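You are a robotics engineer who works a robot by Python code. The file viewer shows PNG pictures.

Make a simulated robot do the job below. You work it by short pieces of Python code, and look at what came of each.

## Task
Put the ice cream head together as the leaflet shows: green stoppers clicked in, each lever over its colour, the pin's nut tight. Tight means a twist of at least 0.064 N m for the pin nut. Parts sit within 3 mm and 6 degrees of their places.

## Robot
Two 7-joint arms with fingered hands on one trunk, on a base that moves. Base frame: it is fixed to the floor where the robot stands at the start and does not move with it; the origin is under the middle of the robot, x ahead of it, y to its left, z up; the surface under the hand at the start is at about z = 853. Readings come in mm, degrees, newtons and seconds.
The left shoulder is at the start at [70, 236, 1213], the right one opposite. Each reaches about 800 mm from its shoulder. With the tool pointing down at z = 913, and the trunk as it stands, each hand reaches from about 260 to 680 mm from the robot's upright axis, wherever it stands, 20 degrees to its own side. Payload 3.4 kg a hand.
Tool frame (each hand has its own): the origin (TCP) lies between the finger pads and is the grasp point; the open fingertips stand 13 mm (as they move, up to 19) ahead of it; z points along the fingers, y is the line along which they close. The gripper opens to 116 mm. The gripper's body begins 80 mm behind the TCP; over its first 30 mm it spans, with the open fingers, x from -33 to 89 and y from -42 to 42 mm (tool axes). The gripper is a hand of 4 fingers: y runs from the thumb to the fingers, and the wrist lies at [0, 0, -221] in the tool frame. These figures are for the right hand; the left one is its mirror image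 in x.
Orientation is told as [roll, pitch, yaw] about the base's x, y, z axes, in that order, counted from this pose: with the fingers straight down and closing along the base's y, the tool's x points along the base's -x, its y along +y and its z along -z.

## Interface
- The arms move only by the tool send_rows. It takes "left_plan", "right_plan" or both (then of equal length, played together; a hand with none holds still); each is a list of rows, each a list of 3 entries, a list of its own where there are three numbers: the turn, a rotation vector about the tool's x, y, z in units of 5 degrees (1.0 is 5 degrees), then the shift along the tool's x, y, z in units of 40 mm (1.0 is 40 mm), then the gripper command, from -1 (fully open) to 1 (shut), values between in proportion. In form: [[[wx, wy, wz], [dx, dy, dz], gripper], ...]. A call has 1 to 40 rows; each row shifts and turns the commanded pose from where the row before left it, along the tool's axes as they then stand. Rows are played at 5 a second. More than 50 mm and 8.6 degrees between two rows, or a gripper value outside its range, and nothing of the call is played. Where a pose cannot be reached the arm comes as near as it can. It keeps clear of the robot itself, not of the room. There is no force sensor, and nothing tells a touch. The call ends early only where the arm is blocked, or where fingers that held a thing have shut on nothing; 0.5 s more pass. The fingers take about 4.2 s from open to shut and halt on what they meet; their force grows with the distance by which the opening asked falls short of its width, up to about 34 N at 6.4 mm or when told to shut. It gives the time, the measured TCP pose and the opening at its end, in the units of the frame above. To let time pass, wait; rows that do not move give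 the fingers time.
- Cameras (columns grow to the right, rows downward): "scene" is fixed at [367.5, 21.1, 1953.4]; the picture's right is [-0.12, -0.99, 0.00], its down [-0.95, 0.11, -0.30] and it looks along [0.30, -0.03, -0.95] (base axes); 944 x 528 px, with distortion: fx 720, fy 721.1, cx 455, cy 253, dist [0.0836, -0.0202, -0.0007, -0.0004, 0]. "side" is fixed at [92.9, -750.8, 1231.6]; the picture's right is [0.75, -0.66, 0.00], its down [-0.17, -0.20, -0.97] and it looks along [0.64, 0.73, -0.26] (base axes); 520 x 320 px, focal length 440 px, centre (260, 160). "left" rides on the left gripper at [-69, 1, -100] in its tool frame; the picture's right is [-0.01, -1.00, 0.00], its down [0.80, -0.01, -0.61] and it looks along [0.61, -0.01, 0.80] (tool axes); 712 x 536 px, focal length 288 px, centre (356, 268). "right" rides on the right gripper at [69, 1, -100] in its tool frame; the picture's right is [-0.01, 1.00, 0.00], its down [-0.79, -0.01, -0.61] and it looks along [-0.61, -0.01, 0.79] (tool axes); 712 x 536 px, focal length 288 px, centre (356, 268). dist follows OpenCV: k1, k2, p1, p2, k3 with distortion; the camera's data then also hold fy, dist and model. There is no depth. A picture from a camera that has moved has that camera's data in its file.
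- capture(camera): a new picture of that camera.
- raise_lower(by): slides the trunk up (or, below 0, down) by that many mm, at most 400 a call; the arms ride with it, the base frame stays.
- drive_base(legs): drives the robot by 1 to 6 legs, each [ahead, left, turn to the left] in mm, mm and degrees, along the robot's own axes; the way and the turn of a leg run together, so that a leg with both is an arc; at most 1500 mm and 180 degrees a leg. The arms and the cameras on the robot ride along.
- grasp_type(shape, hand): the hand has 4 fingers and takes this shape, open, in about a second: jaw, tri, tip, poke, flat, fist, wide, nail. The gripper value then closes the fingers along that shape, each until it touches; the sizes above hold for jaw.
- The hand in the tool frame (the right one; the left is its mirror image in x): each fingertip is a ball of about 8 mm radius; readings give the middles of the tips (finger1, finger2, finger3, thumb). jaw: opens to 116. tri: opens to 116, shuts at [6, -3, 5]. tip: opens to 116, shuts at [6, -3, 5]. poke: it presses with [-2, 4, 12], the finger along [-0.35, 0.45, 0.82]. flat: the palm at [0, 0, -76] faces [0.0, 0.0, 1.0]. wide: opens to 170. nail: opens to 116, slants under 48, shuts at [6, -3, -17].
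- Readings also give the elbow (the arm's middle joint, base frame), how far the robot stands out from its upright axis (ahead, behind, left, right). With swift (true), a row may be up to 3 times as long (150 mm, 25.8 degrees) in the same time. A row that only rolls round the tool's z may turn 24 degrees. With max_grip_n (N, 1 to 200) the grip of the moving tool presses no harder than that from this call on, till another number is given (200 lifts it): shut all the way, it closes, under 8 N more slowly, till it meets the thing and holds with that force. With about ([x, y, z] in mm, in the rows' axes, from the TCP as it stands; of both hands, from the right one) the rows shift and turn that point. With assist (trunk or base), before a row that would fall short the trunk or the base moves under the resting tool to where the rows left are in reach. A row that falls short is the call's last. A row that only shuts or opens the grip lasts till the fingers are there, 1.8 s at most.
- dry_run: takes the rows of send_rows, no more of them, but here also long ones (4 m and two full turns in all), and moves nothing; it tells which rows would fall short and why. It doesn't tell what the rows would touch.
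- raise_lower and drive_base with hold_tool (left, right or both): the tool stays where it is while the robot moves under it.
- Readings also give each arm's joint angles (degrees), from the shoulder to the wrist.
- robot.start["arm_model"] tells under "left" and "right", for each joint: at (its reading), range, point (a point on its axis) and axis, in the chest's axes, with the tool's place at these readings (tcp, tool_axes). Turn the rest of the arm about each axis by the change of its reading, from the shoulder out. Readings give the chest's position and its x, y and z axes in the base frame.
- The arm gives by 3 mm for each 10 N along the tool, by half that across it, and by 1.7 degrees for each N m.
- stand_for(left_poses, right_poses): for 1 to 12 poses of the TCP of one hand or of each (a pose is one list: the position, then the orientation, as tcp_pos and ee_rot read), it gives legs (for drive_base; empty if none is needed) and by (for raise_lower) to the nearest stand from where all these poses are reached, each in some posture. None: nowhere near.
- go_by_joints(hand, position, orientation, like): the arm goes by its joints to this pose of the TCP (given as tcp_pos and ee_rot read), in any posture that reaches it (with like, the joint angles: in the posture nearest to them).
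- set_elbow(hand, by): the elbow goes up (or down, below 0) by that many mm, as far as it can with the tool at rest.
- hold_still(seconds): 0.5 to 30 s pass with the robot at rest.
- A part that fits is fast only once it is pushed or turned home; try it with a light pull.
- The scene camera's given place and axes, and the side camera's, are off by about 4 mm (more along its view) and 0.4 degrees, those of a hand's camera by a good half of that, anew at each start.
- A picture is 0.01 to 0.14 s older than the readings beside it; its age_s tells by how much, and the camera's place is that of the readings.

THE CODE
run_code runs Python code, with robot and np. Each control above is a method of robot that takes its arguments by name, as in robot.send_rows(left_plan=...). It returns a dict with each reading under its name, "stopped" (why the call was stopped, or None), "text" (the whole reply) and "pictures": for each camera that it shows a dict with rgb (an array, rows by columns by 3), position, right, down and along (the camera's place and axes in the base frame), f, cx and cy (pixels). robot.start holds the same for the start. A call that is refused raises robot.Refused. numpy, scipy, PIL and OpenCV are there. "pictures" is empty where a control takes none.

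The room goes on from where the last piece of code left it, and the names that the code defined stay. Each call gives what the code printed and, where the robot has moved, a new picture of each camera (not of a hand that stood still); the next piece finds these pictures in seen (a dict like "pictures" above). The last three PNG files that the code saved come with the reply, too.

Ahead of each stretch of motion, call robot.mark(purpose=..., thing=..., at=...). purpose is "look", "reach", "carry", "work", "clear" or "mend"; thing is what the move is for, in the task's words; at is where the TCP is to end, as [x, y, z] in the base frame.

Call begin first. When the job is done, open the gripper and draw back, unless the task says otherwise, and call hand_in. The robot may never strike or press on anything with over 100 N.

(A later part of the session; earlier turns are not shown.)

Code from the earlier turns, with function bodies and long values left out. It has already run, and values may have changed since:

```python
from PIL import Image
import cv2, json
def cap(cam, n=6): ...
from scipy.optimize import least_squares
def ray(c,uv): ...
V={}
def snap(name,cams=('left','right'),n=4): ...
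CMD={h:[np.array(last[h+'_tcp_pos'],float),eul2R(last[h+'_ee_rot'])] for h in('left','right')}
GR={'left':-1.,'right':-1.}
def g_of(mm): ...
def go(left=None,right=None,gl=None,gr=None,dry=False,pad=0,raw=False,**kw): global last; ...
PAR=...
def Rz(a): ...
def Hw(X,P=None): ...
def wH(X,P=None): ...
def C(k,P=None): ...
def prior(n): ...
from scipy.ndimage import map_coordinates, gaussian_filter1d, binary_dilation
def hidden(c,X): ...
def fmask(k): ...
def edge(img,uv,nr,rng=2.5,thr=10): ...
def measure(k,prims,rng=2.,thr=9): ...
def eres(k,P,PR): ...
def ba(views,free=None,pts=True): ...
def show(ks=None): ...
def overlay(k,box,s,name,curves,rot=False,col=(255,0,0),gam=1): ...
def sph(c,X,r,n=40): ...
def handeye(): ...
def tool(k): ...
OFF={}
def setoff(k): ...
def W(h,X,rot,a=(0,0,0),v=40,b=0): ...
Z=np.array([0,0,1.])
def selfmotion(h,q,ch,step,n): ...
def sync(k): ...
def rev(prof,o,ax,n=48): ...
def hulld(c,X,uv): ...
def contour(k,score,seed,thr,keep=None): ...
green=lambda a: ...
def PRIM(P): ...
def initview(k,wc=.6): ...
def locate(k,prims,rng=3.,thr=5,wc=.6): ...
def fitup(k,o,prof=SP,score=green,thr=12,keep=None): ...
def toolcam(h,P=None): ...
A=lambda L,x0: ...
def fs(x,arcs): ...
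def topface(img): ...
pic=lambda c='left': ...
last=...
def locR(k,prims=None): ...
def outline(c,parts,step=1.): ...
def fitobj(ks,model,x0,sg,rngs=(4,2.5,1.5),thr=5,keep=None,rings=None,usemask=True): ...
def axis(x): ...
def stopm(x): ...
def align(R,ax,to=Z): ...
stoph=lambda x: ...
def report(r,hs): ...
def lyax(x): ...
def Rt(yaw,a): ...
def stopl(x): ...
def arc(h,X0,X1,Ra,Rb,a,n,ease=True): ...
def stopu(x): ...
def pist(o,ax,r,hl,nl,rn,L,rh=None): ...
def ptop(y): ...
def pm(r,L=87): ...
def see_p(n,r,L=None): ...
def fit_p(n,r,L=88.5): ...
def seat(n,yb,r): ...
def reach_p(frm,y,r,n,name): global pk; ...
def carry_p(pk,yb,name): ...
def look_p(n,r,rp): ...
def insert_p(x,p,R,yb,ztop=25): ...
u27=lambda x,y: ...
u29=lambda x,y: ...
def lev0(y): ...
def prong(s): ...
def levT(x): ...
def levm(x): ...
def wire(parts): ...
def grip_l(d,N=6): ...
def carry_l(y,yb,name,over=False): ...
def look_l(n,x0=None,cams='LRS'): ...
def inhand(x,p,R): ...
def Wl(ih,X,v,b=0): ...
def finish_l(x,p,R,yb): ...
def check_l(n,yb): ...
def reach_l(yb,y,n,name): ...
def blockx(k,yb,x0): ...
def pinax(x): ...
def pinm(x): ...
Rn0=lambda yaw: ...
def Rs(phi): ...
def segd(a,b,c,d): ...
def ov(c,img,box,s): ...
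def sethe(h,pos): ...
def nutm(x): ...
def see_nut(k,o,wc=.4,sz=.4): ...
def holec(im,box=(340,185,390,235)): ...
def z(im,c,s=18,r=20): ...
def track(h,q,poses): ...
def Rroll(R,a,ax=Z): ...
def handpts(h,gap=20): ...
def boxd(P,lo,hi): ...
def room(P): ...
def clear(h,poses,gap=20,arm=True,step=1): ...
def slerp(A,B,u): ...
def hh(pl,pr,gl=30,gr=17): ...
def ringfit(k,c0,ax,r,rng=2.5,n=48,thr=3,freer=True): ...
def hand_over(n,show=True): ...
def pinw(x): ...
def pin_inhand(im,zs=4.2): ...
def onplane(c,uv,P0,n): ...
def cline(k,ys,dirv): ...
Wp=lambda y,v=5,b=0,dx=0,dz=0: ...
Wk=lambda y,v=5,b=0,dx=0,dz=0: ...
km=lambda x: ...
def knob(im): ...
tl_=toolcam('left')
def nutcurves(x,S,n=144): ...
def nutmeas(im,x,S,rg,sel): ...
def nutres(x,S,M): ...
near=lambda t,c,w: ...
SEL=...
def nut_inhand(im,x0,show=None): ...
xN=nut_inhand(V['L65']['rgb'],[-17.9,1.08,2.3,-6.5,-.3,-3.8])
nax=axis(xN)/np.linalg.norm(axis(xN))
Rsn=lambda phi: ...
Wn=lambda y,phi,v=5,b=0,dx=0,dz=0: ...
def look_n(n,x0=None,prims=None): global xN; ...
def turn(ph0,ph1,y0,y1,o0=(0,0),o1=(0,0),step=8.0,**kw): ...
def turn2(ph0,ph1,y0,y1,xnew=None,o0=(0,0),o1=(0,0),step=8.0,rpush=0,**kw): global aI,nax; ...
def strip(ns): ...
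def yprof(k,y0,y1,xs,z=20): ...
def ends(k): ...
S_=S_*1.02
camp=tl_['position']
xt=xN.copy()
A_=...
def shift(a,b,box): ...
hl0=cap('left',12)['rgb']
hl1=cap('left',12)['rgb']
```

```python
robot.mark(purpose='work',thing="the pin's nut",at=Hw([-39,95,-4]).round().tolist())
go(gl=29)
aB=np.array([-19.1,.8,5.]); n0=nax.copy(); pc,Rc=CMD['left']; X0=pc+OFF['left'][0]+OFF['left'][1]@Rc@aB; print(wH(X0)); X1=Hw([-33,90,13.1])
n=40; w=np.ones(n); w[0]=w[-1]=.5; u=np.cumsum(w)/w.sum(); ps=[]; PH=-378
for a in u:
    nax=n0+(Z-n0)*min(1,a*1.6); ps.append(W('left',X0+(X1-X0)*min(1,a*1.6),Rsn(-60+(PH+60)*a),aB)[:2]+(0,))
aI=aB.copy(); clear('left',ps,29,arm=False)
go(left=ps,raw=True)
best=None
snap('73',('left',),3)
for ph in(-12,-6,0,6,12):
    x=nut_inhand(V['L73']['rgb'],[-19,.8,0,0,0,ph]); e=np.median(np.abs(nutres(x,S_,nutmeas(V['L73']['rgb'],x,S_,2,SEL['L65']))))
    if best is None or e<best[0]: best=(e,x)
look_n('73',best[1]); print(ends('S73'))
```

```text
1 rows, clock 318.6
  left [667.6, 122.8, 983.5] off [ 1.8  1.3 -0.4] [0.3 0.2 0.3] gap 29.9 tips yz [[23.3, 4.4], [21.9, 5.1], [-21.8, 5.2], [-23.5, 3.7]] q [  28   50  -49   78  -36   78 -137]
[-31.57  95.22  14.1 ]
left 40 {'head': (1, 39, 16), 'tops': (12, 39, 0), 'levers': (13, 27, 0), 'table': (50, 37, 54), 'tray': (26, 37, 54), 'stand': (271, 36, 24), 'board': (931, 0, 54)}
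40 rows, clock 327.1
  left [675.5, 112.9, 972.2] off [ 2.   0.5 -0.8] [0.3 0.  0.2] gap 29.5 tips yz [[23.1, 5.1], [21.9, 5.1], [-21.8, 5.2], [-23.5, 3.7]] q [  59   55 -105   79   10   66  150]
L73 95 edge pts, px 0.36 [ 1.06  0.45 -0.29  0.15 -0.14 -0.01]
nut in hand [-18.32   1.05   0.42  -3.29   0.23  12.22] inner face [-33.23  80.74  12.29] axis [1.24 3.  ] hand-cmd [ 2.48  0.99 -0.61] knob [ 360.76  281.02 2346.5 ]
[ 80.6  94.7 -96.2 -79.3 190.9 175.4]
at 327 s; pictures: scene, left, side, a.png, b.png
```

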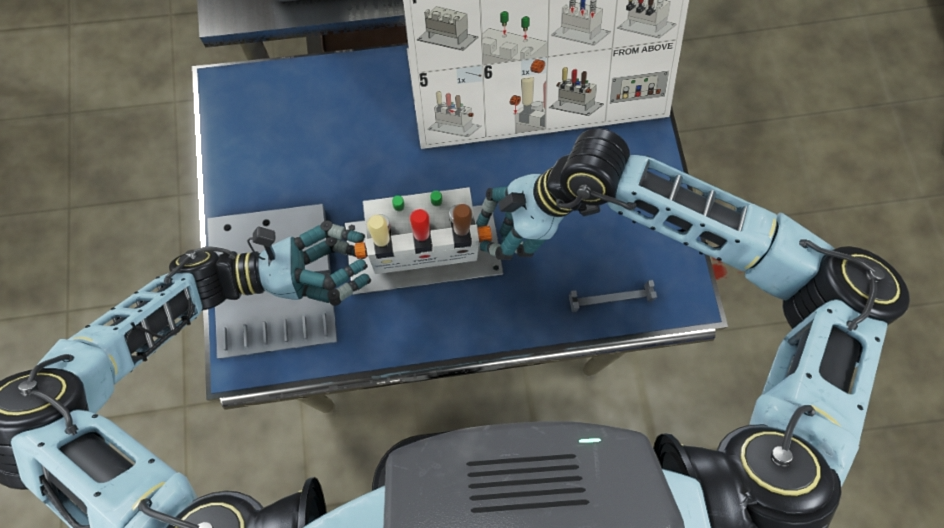

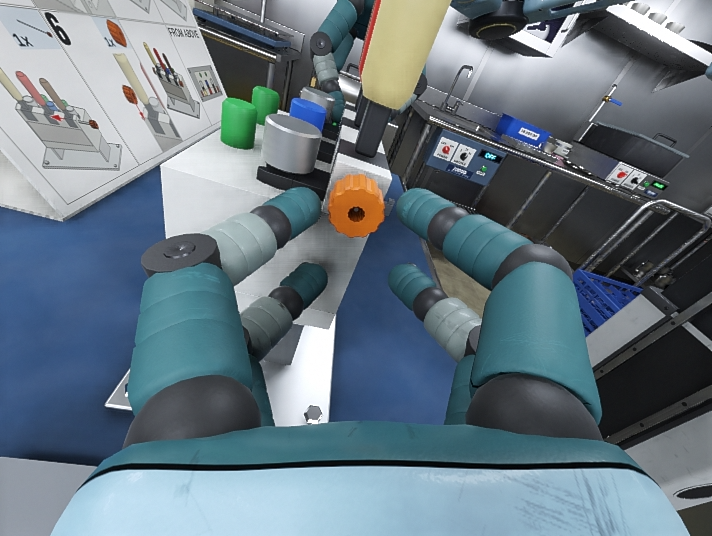

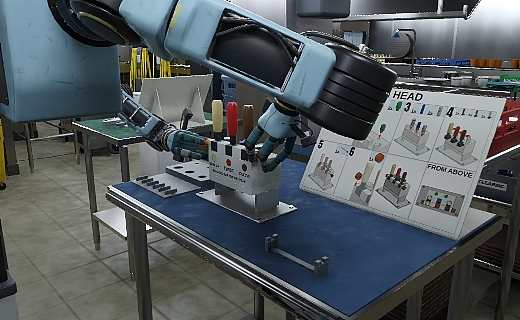

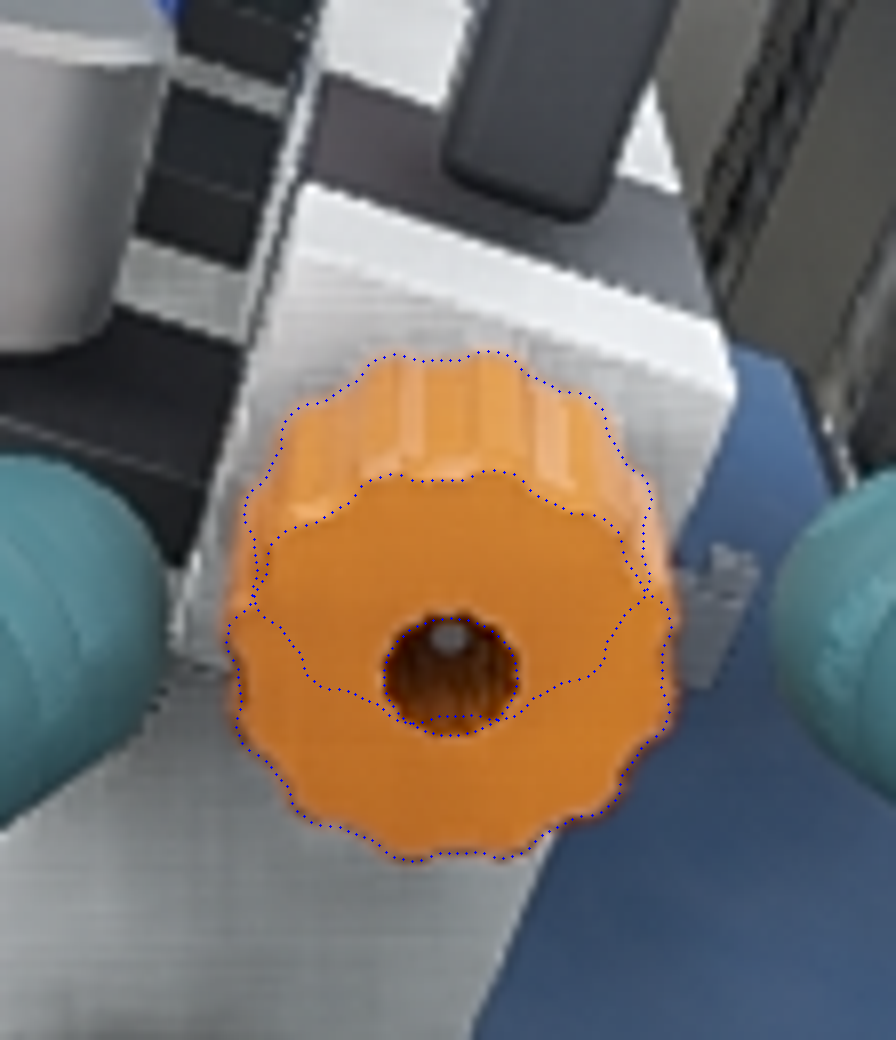

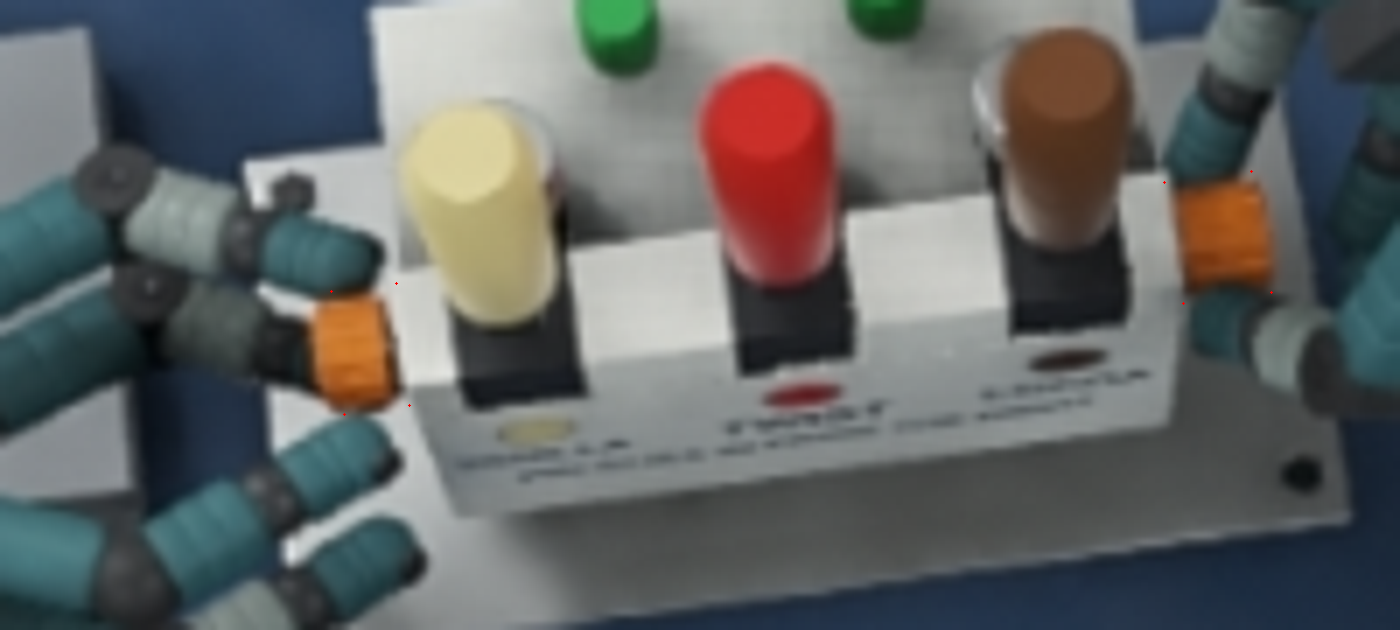

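```python
OFF['left']=(np.array([2.5,1.2,-.4]),OFF['left'][1])
Rref=cap('right',16)['rgb']
def rtwist(im,ref=None):
    """rotation of the resting right camera (deg, about head x,y,z) from far background, and knob spin"""
    ref=Rref if ref is None else ref; g=lambda a:np.clip(255*(a.mean(2)/255)**.6,0,255).astype(np.uint8); c=C('R63')
    m=np.zeros(ref.shape[:2],np.uint8); m[150:440,640:705]=1; m[60:210,570:705]=1; m[305:440,8:110]=1; m[365:440,280:335]=1
    P0=cv2.goodFeaturesToTrack(g(ref),80,.02,7,mask=m); P1,st,_=cv2.calcOpticalFlowPyrLK(g(ref),g(im),P0,None,winSize=(17,17),maxLevel=1,criteria=(3,50,.001))
    D=lambda P:np.array([ray(c,u)[1] for u in P[:,0]]); a,b=D(P0),D(P1)
    s=least_squares(lambda w:(b+np.cross(np.radians(w),b)-a).ravel()*288,np.zeros(3),loss='cauchy',f_scale=.1)
    return (Rz(PAR['psi']).T@s.x).round(3).tolist(),len(P0),round(np.median(np.abs(s.fun)),3)
def kphase(im):
    g=im[...,0]-im[...,2]; k=knob(im); cx,cy=k[0]+.3,k[1]-6.3; t=np.radians(np.linspace(-150,-30,121)); r=np.linspace(17,29,49)
    pr=map_coordinates(g,[cy+r[None]*np.sin(t)[:,None]*.9,cx+r[None]*np.cos(t)[:,None]],order=1); e=(pr/pr[:,:4].mean(1)[:,None]).clip(0,1).sum(1)/4; e=e-np.polyval(np.polyfit(t,e,3),t)
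    return round(np.degrees(np.angle((e*np.exp(12j*t)).sum()))/12,1)
def nphase(im):
    best=None
    for ph in(-12,-6,0,6,12):
        x=nut_inhand(im,np.r_[xN[:5],ph]); e=np.mean(np.abs(nutres(x,S_,nutmeas(im,x,S_,2,SEL['L65']))).clip(0,1))
        if best is None or e<best[0]: best=(e,x)
    return best[1]
HIST=[]
def state():
    L=cap('left',3)['rgb']; R=cap('right',12)['rgb']; x=nphase(L); HIST.append((PH,L,R)); print('phi',PH,'nut',x,'knob',knob(R)[:2],kphase(R),'twist',rtwist(R)); return x
def hstrip(n=3):
    Image.fromarray(np.vstack([np.hstack([np.array(Image.fromarray((255*(h[i]/255)**.75).astype(np.uint8)).crop(b).resize((480,400),Image.BICUBIC)) for h in HIST[-n:]]) for i,b in((2,(300,235,420,335)),(1,(297,155,417,255)))])).save('c.png')
print(kphase(Rref),[kphase(V['R'+n]['rgb']) for n in('66','67','68','69','70','71','72')])
go(left=[Wn(90,PH)],gl=0,max_grip_n=9,pad=5); xa=state()
for i in range(3):
    turn2(PH,PH+105,90,90); PH+=105; xb=state()
    if abs((xb[5]-xa[5]+15)%30-15)>3 or abs((kphase(HIST[-1][2])-kphase(Rref)+15)%30-15)>3: break
hstrip()
```

```text
0.4 [np.float64(0.5), np.float64(1.4), np.float64(-0.3), np.float64(-1.0), np.float64(-1.2), np.float64(-1.0), np.float64(-1.3)]
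6 rows, clock 330.1
  left [675.6, 113.8, 974.0] off [1.6 0.7 0.5] [0.3 0.  0.3] gap 10.7 tips yz [[16.0, 4.0], [5.7, 3.6], [-5.6, 4.1], [-15.8, 4.2]] q [  59   56 -105   79   10   66  150]
phi -378 nut [-17.19   0.18   1.47  -3.51   0.42 -15.53] knob [360.7  281.03] -0.6 twist ([0.002, -0.03, 0.001], 80, np.float64(0.054))
15 rows, clock 333.6
  left [700.7, 115.2, 990.2] off [1.  1.7 0.6] [ 0.  -0.2 -0. ] gap 10.9 tips yz [[16.0, 4.0], [5.7, 3.6], [-5.6, 4.1], [-15.8, 4.2]] q [ 48  54 -84  76  -3  68  57]
  right [686.9, -85.5, 985.1] off [-0.7 -2.  -1. ] [-0.1 -0.1 -0. ] gap 4.8 tips yz [[8.2, 3.8], [16.8, 5.6], [-16.8, 4.7], [-4.7, 4.5]] q [ 56  45 -68 108 -97  71  54]
phi -273 nut [-17.59   0.21   1.17  -3.4    0.04 -15.58] knob [360.9  281.32] -1.3 twist ([-0.005, -0.018, -0.003], 80, np.float64(0.076))
15 rows, clock 337.2
  left [679.1, 113.8, 1009.8] off [ 1.6  0.7 -0.4] [ 0.2 -0.2  0.2] gap 10.8 tips yz [[16.0, 4.0], [5.7, 3.6], [-5.6, 4.1], [-15.8, 4.2]] q [ 34  58 -65  86 -14  65 -41]
  right [687.0, -85.6, 985.1] off [-0.6 -2.1 -1. ] [-0.1 -0.1 -0. ] gap 4.4 tips yz [[8.2, 3.8], [16.8, 5.6], [-16.8, 4.7], [-4.7, 4.5]] q [ 56  45 -68 108 -97  71  54]
phi -168 nut [-17.84   0.26   1.36  -4.34  -0.21 -16.19] knob [360.92 281.15] -1.0 twist ([0.0, -0.02, -0.0], 80, np.float64(0.064))
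15 rows, clock 340.7
  left [664.8, 113.6, 983.4] off [ 1.5  0.7 -0. ] [ 0.2 -0.1  0.1] gap 10.4 tips yz [[16.0, 4.0], [5.7, 3.6], [-5.6, 4.1], [-15.1, 4.5]] q [  18   52  -44   84  -28   69 -140]
  right [687.1, -85.7, 985.0] off [-0.5 -2.2 -1.1] [-0.1 -0.1 -0. ] gap 4.8 tips yz [[8.2, 3.8], [16.8, 5.6], [-16.8, 4.7], [-4.7, 4.5]] q [ 56  45 -68 108 -97  71  54]
phi -63 nut [-17.63   0.34   1.59  -3.7    0.11  13.11] knob [360.85 281.48] -1.8 twist ([0.012, -0.017, 0.008], 80, np.float64(0.049))
at 341 s; pictures: scene, left, side, c.png
```

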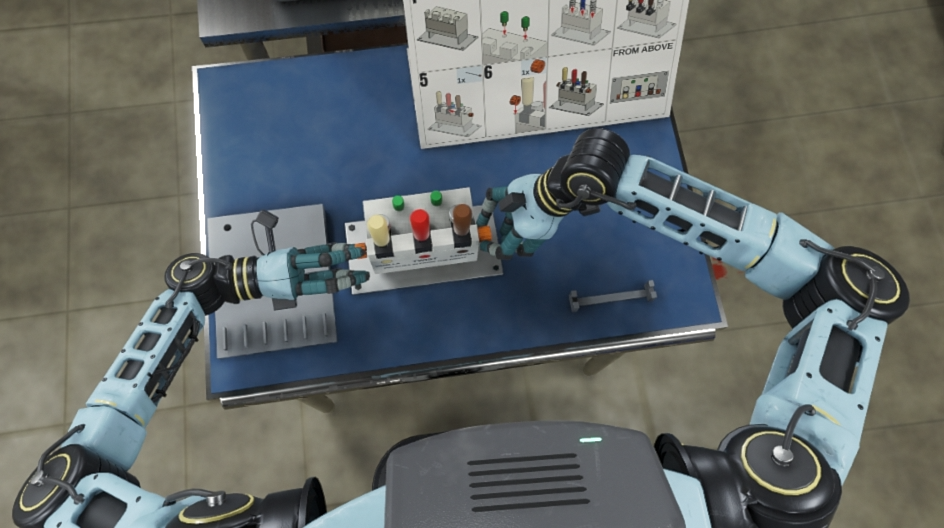

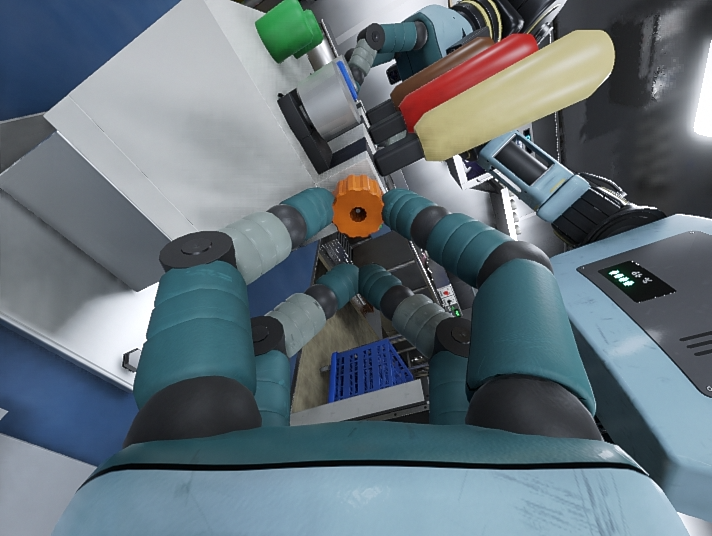

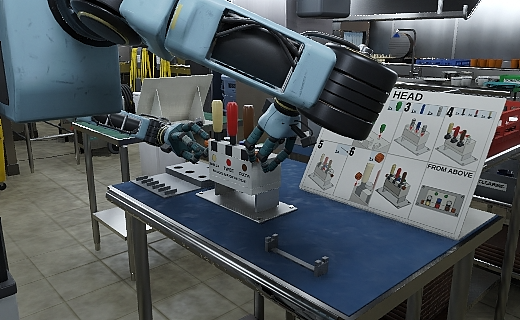

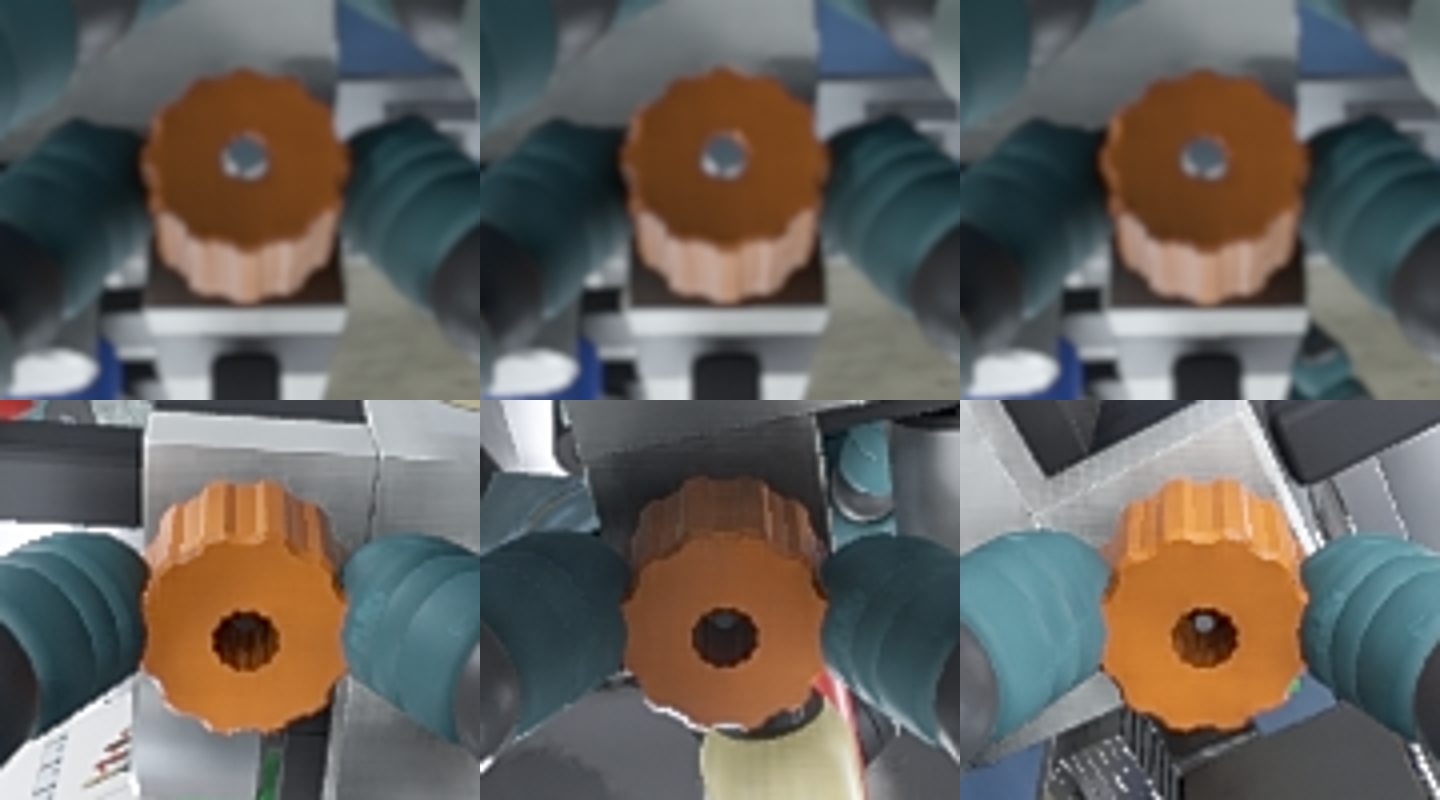

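```python
look_n('74',xb); print(ends('S74'))
hl=cap('left',12)['rgb']
Image.fromarray(np.hstack([np.array(Image.fromarray((255*(im/255)**.6).astype(np.uint8)).crop((342,199,372,229)).resize((600,600),Image.LANCZOS)) for im in(V['L73']['rgb'],hl)])).save('c.png')
try: print(robot.dry_run(left_plan=[[[0,0,-4],[0,0,0],g_of(28)]]*15,about=aB.tolist())['text'])
except Exception as e: print(e)
```

```text
L74 103 edge pts, px 0.45 [-0.55  0.34  0.75  0.15  0.04  0.08]
nut in hand [-17.66   0.34   1.53  -3.76  -0.15  12.85] inner face [-33.97  79.65  13.23] axis [3.08 1.85] hand-cmd [ 2.35  0.4  -0.46] knob [ 360.85  281.47 2357.86]
[ 79.6   86.1  -95.9  -79.3  182.   170.45]
every row is in reach
left fingertips at the last pose, as now bent (base frame): [[698.0, 112.0, 990.0], [685.0, 111.0, 953.0], [674.0, 111.0, 953.0], [667.0, 111.0, 992.0]]
at 341 s; pictures: scene, side, a.png, b.png, c.png
```

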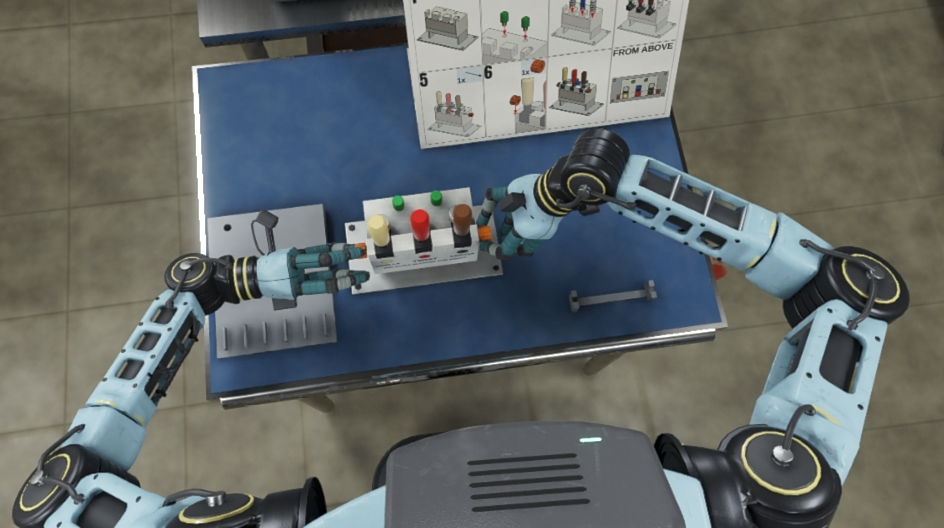

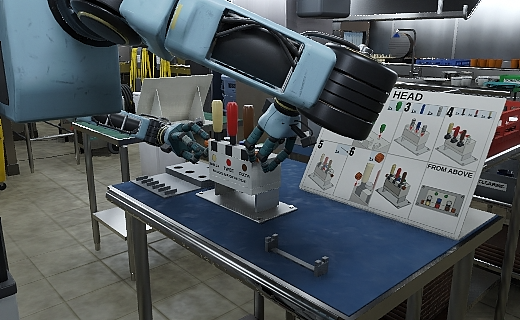

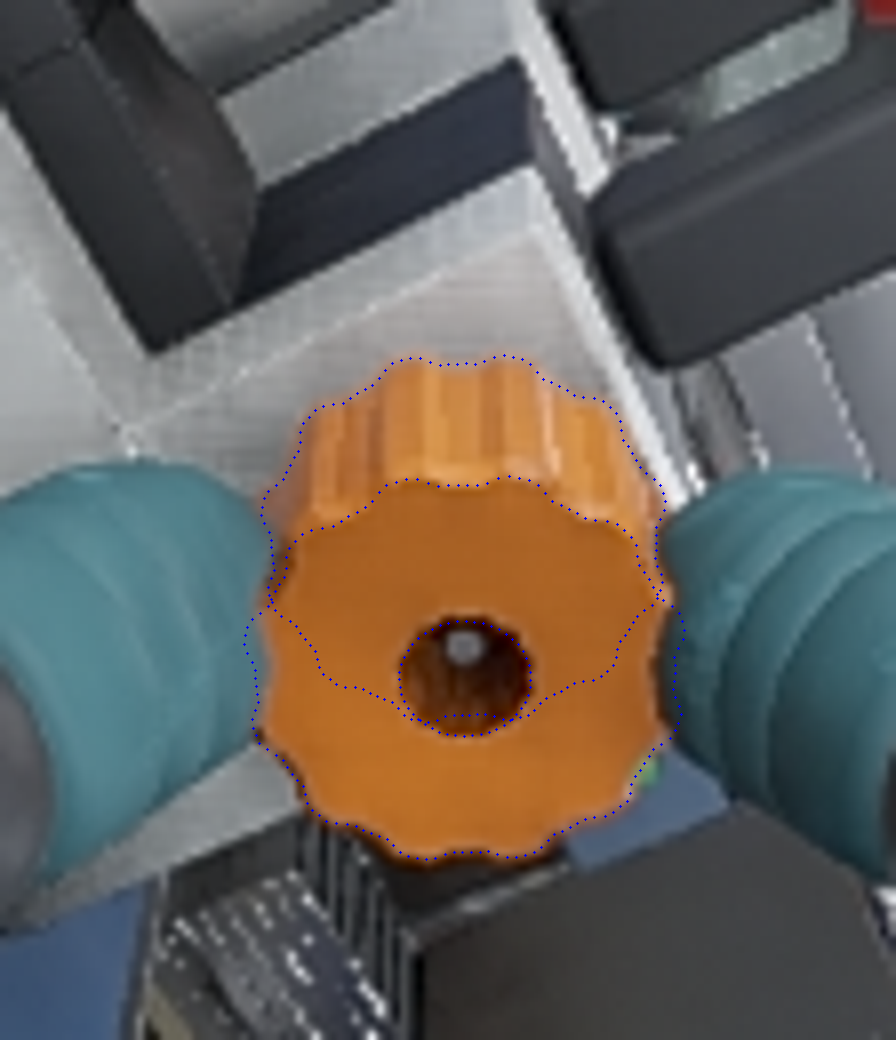

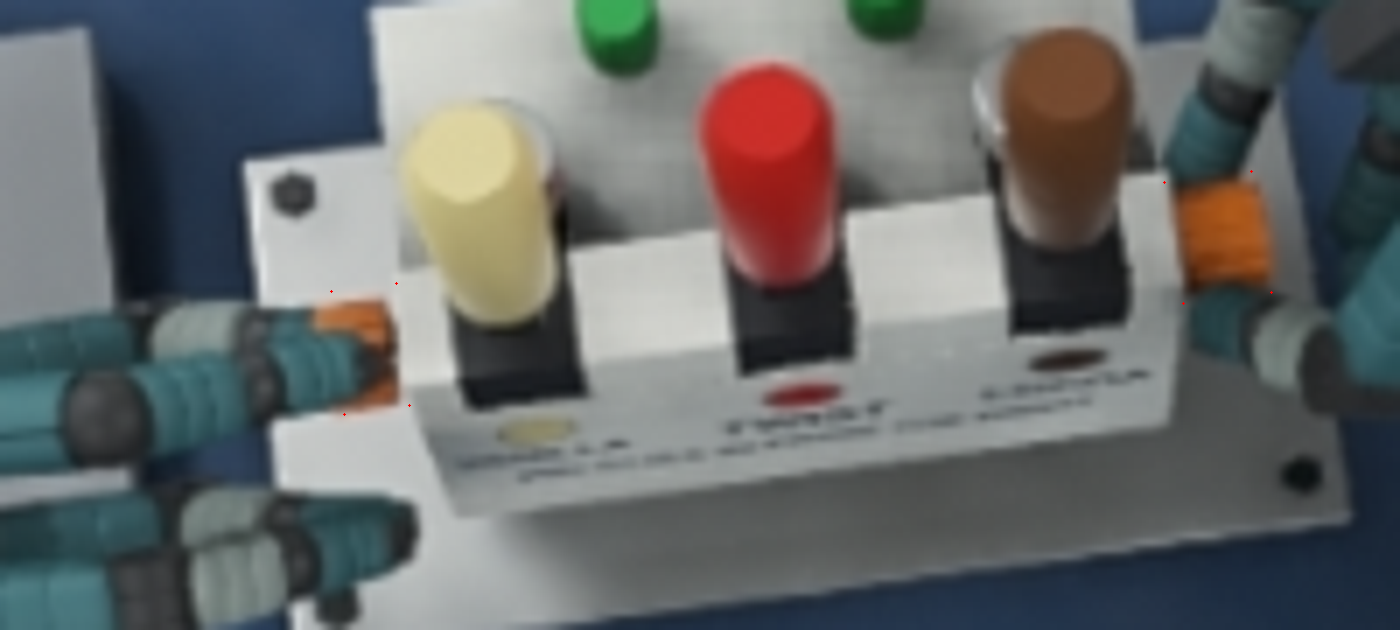

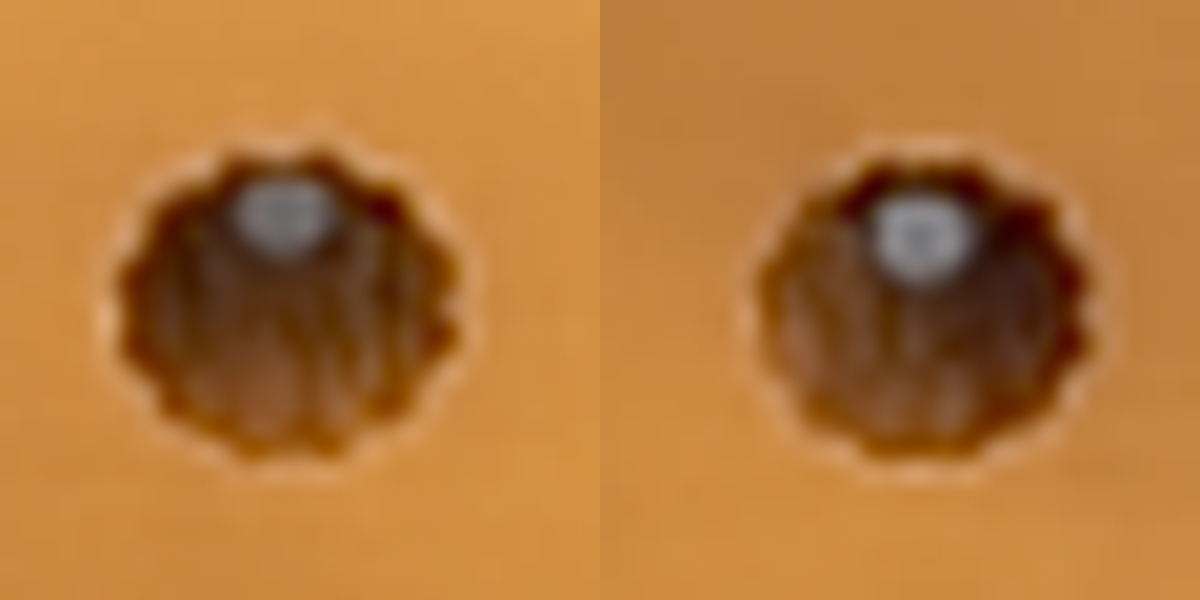

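```python
def roll(deg,step,**kw):
    global last,PH
    n=int(np.ceil(abs(deg)/step))+1; w=np.ones(n); w[0]=w[-1]=.5; w*=deg/w.sum()
    r=robot.send_rows(left_plan=[[[0,0,float(a)/5],[0,0,0],GR['left']] for a in w],about=aB.tolist(),**kw); last=r
    p,R=CMD['left']; R2=Rroll(R,deg); CMD['left']=[p+R@aB-R2@aB,R2]; PH+=deg; print(n,'rows, clock',r['clock']); report(r,['left'])
go(gl=29); roll(-315,18)
go(left=[Wn(90,PH,dx=.3)],gl=0,max_grip_n=9,pad=5); xa=state()
for d_ in(105,70,70,70):
    roll(d_,10); xb=state()
    if abs((xb[5]-xa[5]+15)%30-15)>3 or abs((kphase(HIST[-1][2])+1+15)%30-15)>3 or abs(rtwist(HIST[-1][2])[0][1]+.02)>.04: break
hstrip()
```

```text
1 rows, clock 342.0
  left [665.5, 115.6, 984.4] off [2.2 2.7 1. ] [0.2 0.  0.1] gap 29.2 tips yz [[23.3, 5.2], [21.9, 4.9], [-22.1, 5.6], [-22.0, 4.7]] q [  17   52  -44   84  -28   69 -140]
Traceback (most recent call last):
  File "code121", line 6, in <module>
    go(gl=29); roll(-315,18)
               ~~~~^^^^^^^^^
  File "code121", line 4, in roll
    r=robot.send_rows(left_plan=[[[0,0,float(a)/5],[0,0,0],GR['left']] for a in w],about=aB.tolist(),**kw); last=r
Refused: row 1 steps farther than a row can; nothing moved
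at 342 s; pictures: scene, left, side
```

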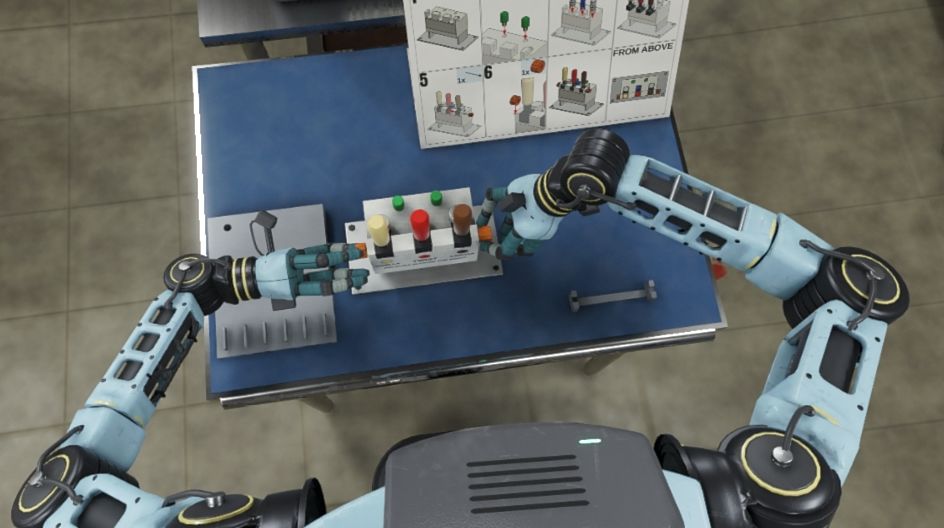

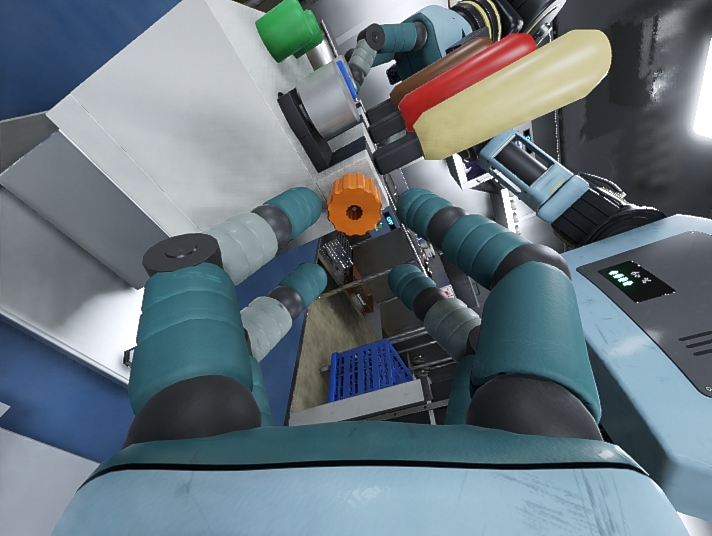

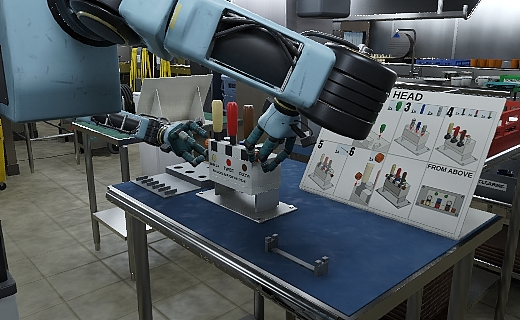

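```python
roll(-315,8.1)
go(left=[Wn(90,PH,dx=.3)],gl=0,max_grip_n=9,pad=5); xa=state()
for d_ in(105,70,70,70):
    roll(d_,8.2); xb=state()
    if abs((xb[5]-xa[5]+15)%30-15)>3 or abs((kphase(HIST[-1][2])+1+15)%30-15)>3 or abs(rtwist(HIST[-1][2])[0][1]+.02)>.04: break
hstrip()
```

```text
40 rows, clock 350.6
  left [676.4, 114.3, 972.3] off [ 2.4  1.3 -1.2] [0.3 0.1 0.3] gap 29.2 tips yz [[22.1, 4.8], [21.9, 4.9], [-22.1, 5.6], [-22.0, 4.7]] q [  59   56 -106   80   10   66  150]
6 rows, clock 353.4
  left [674.9, 114.7, 973.5] off [0.6 1.6 0. ] [0.3 0.1 0.5] gap 10.6 tips yz [[16.5, 5.2], [5.1, 4.3], [-6.5, 3.6], [-14.4, 3.0]] q [  59   56 -106   80   10   66  150]
phi -378 nut [-17.41   0.53   2.48  -3.4   -0.08  -0.46] knob [360.83 281.18] -0.7 twist ([-0.002, -0.026, 0.005], 80, np.float64(0.046))
14 rows, clock 356.7
  left [701.1, 113.9, 989.6] off [ 1.1  0.3 -0. ] [0.2 0.1 0.3] gap 11.0 tips yz [[16.5, 5.2], [5.1, 4.3], [-6.5, 3.6], [-14.4, 3.0]] q [ 48  54 -84  76  -3  68  57]
phi -273 nut [-17.77   0.27   2.22  -3.66  -0.09  -0.28] knob [360.9  281.27] -1.2 twist ([-0.003, -0.028, -0.014], 80, np.float64(0.077))
10 rows, clock 359.2
  left [690.8, 115.5, 1008.2] off [ 1.7  2.  -0.5] [-0.1  0.4  0.1] gap 10.3 tips yz [[16.5, 5.2], [5.1, 4.3], [-6.5, 3.6], [-14.4, 3.0]] q [ 39  57 -71  82 -10  66  -7]
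phi -203 nut [-18.08   0.32   1.78  -4.05  -0.42  -0.59] knob [360.82 281.25] -0.9 twist ([-0.01, -0.031, -0.003], 80, np.float64(0.081))
10 rows, clock 361.6
  left [669.9, 113.7, 1003.7] off [ 2.4  0.6 -1.3] [-0.1  0.  -0.2] gap 10.3 tips yz [[16.5, 5.2], [5.1, 4.3], [-6.5, 3.6], [-16.5, 4.5]] q [ 27  57 -57  87 -18  66 -74]
phi -133 nut [-17.78   0.13   2.36  -4.16   0.15  -1.61] knob [360.93 281.32] -1.1 twist ([-0.004, -0.037, -0.004], 80, np.float64(0.072))
10 rows, clock 364.2
  left [664.4, 113.7, 983.1] off [ 0.8  0.8 -0.3] [ 0.2 -0.2  0. ] gap 10.4 tips yz [[16.5, 5.2], [5.1, 4.3], [-6.5, 3.6], [-16.5, 4.5]] q [  18   51  -44   84  -28   69 -140]
phi -63 nut [-17.74  -0.03   2.23  -3.4    0.59  -1.32] knob [360.87 281.26] -1.4 twist ([-0.002, -0.033, 0.004], 80, np.float64(0.095))
at 364 s; pictures: scene, left, side, c.png
```

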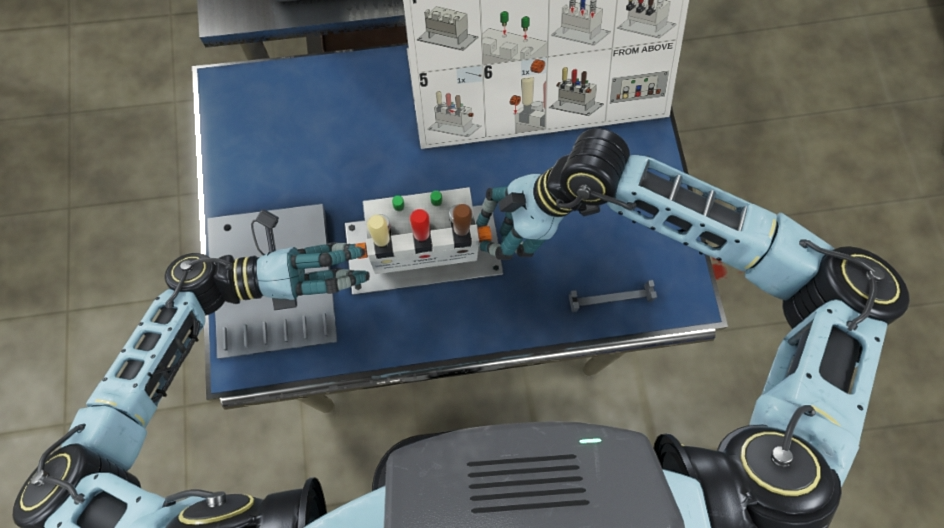

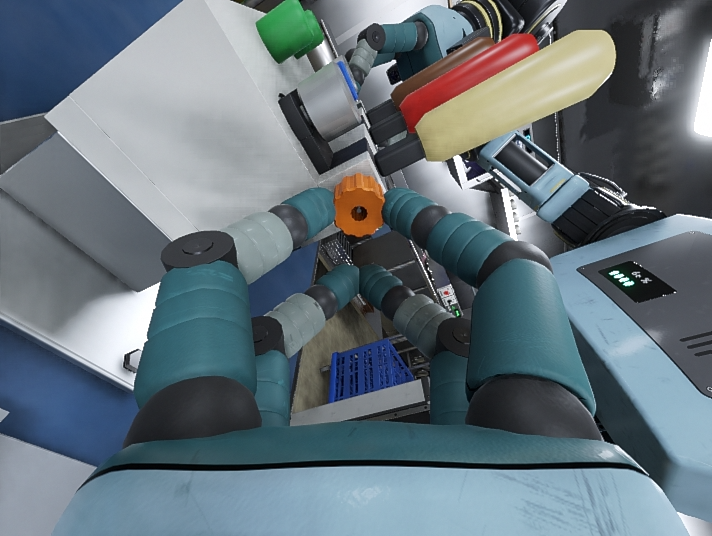

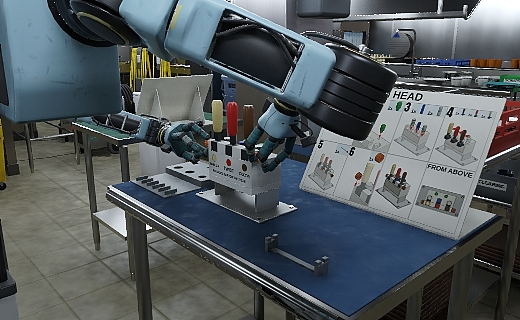

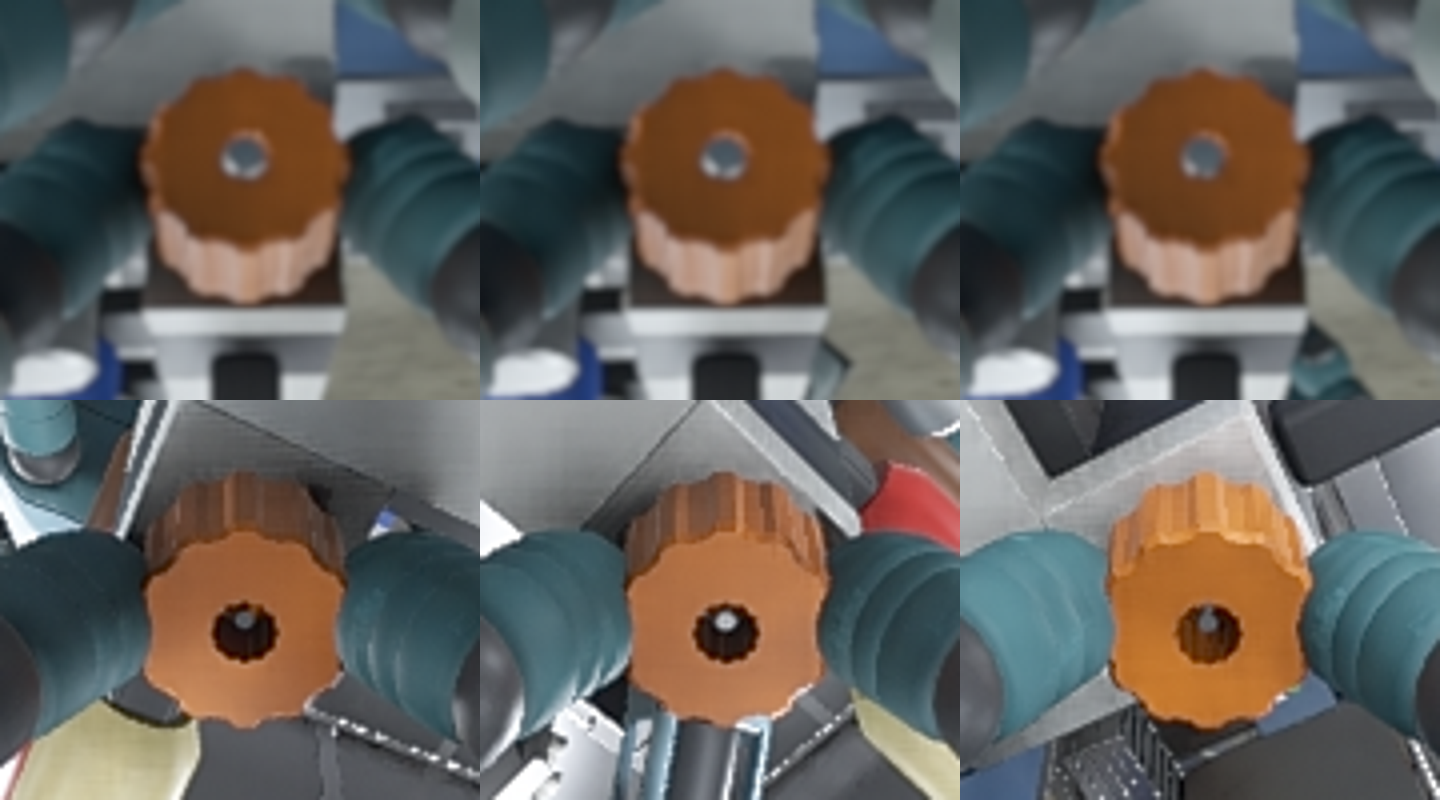

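```python
look_n('75',xb); print(ends('S75'))
hl2=cap('left',12)['rgb']
Image.fromarray(np.hstack([np.array(Image.fromarray((255*(im/255)**.6).astype(np.uint8)).crop((342,199,372,229)).resize((480,480),Image.LANCZOS)) for im in(V['L73']['rgb'],hl,hl2)])).save('c.png')
```

```text
L75 101 edge pts, px 0.51 [-0.34  0.96  0.65  0.21  0.04  0.08]
nut in hand [-17.75  -0.02   2.22  -3.42   0.58  -1.32] inner face [-33.76  78.8   13.05] axis [3.09 1.08] hand-cmd [ 2.36  0.18 -0.83] knob [ 360.87  281.25 2365.67]
[ 79.3   85.9  -95.8  -79.3  181.7  170.15]
at 364 s; pictures: a.png, b.png, c.png
```

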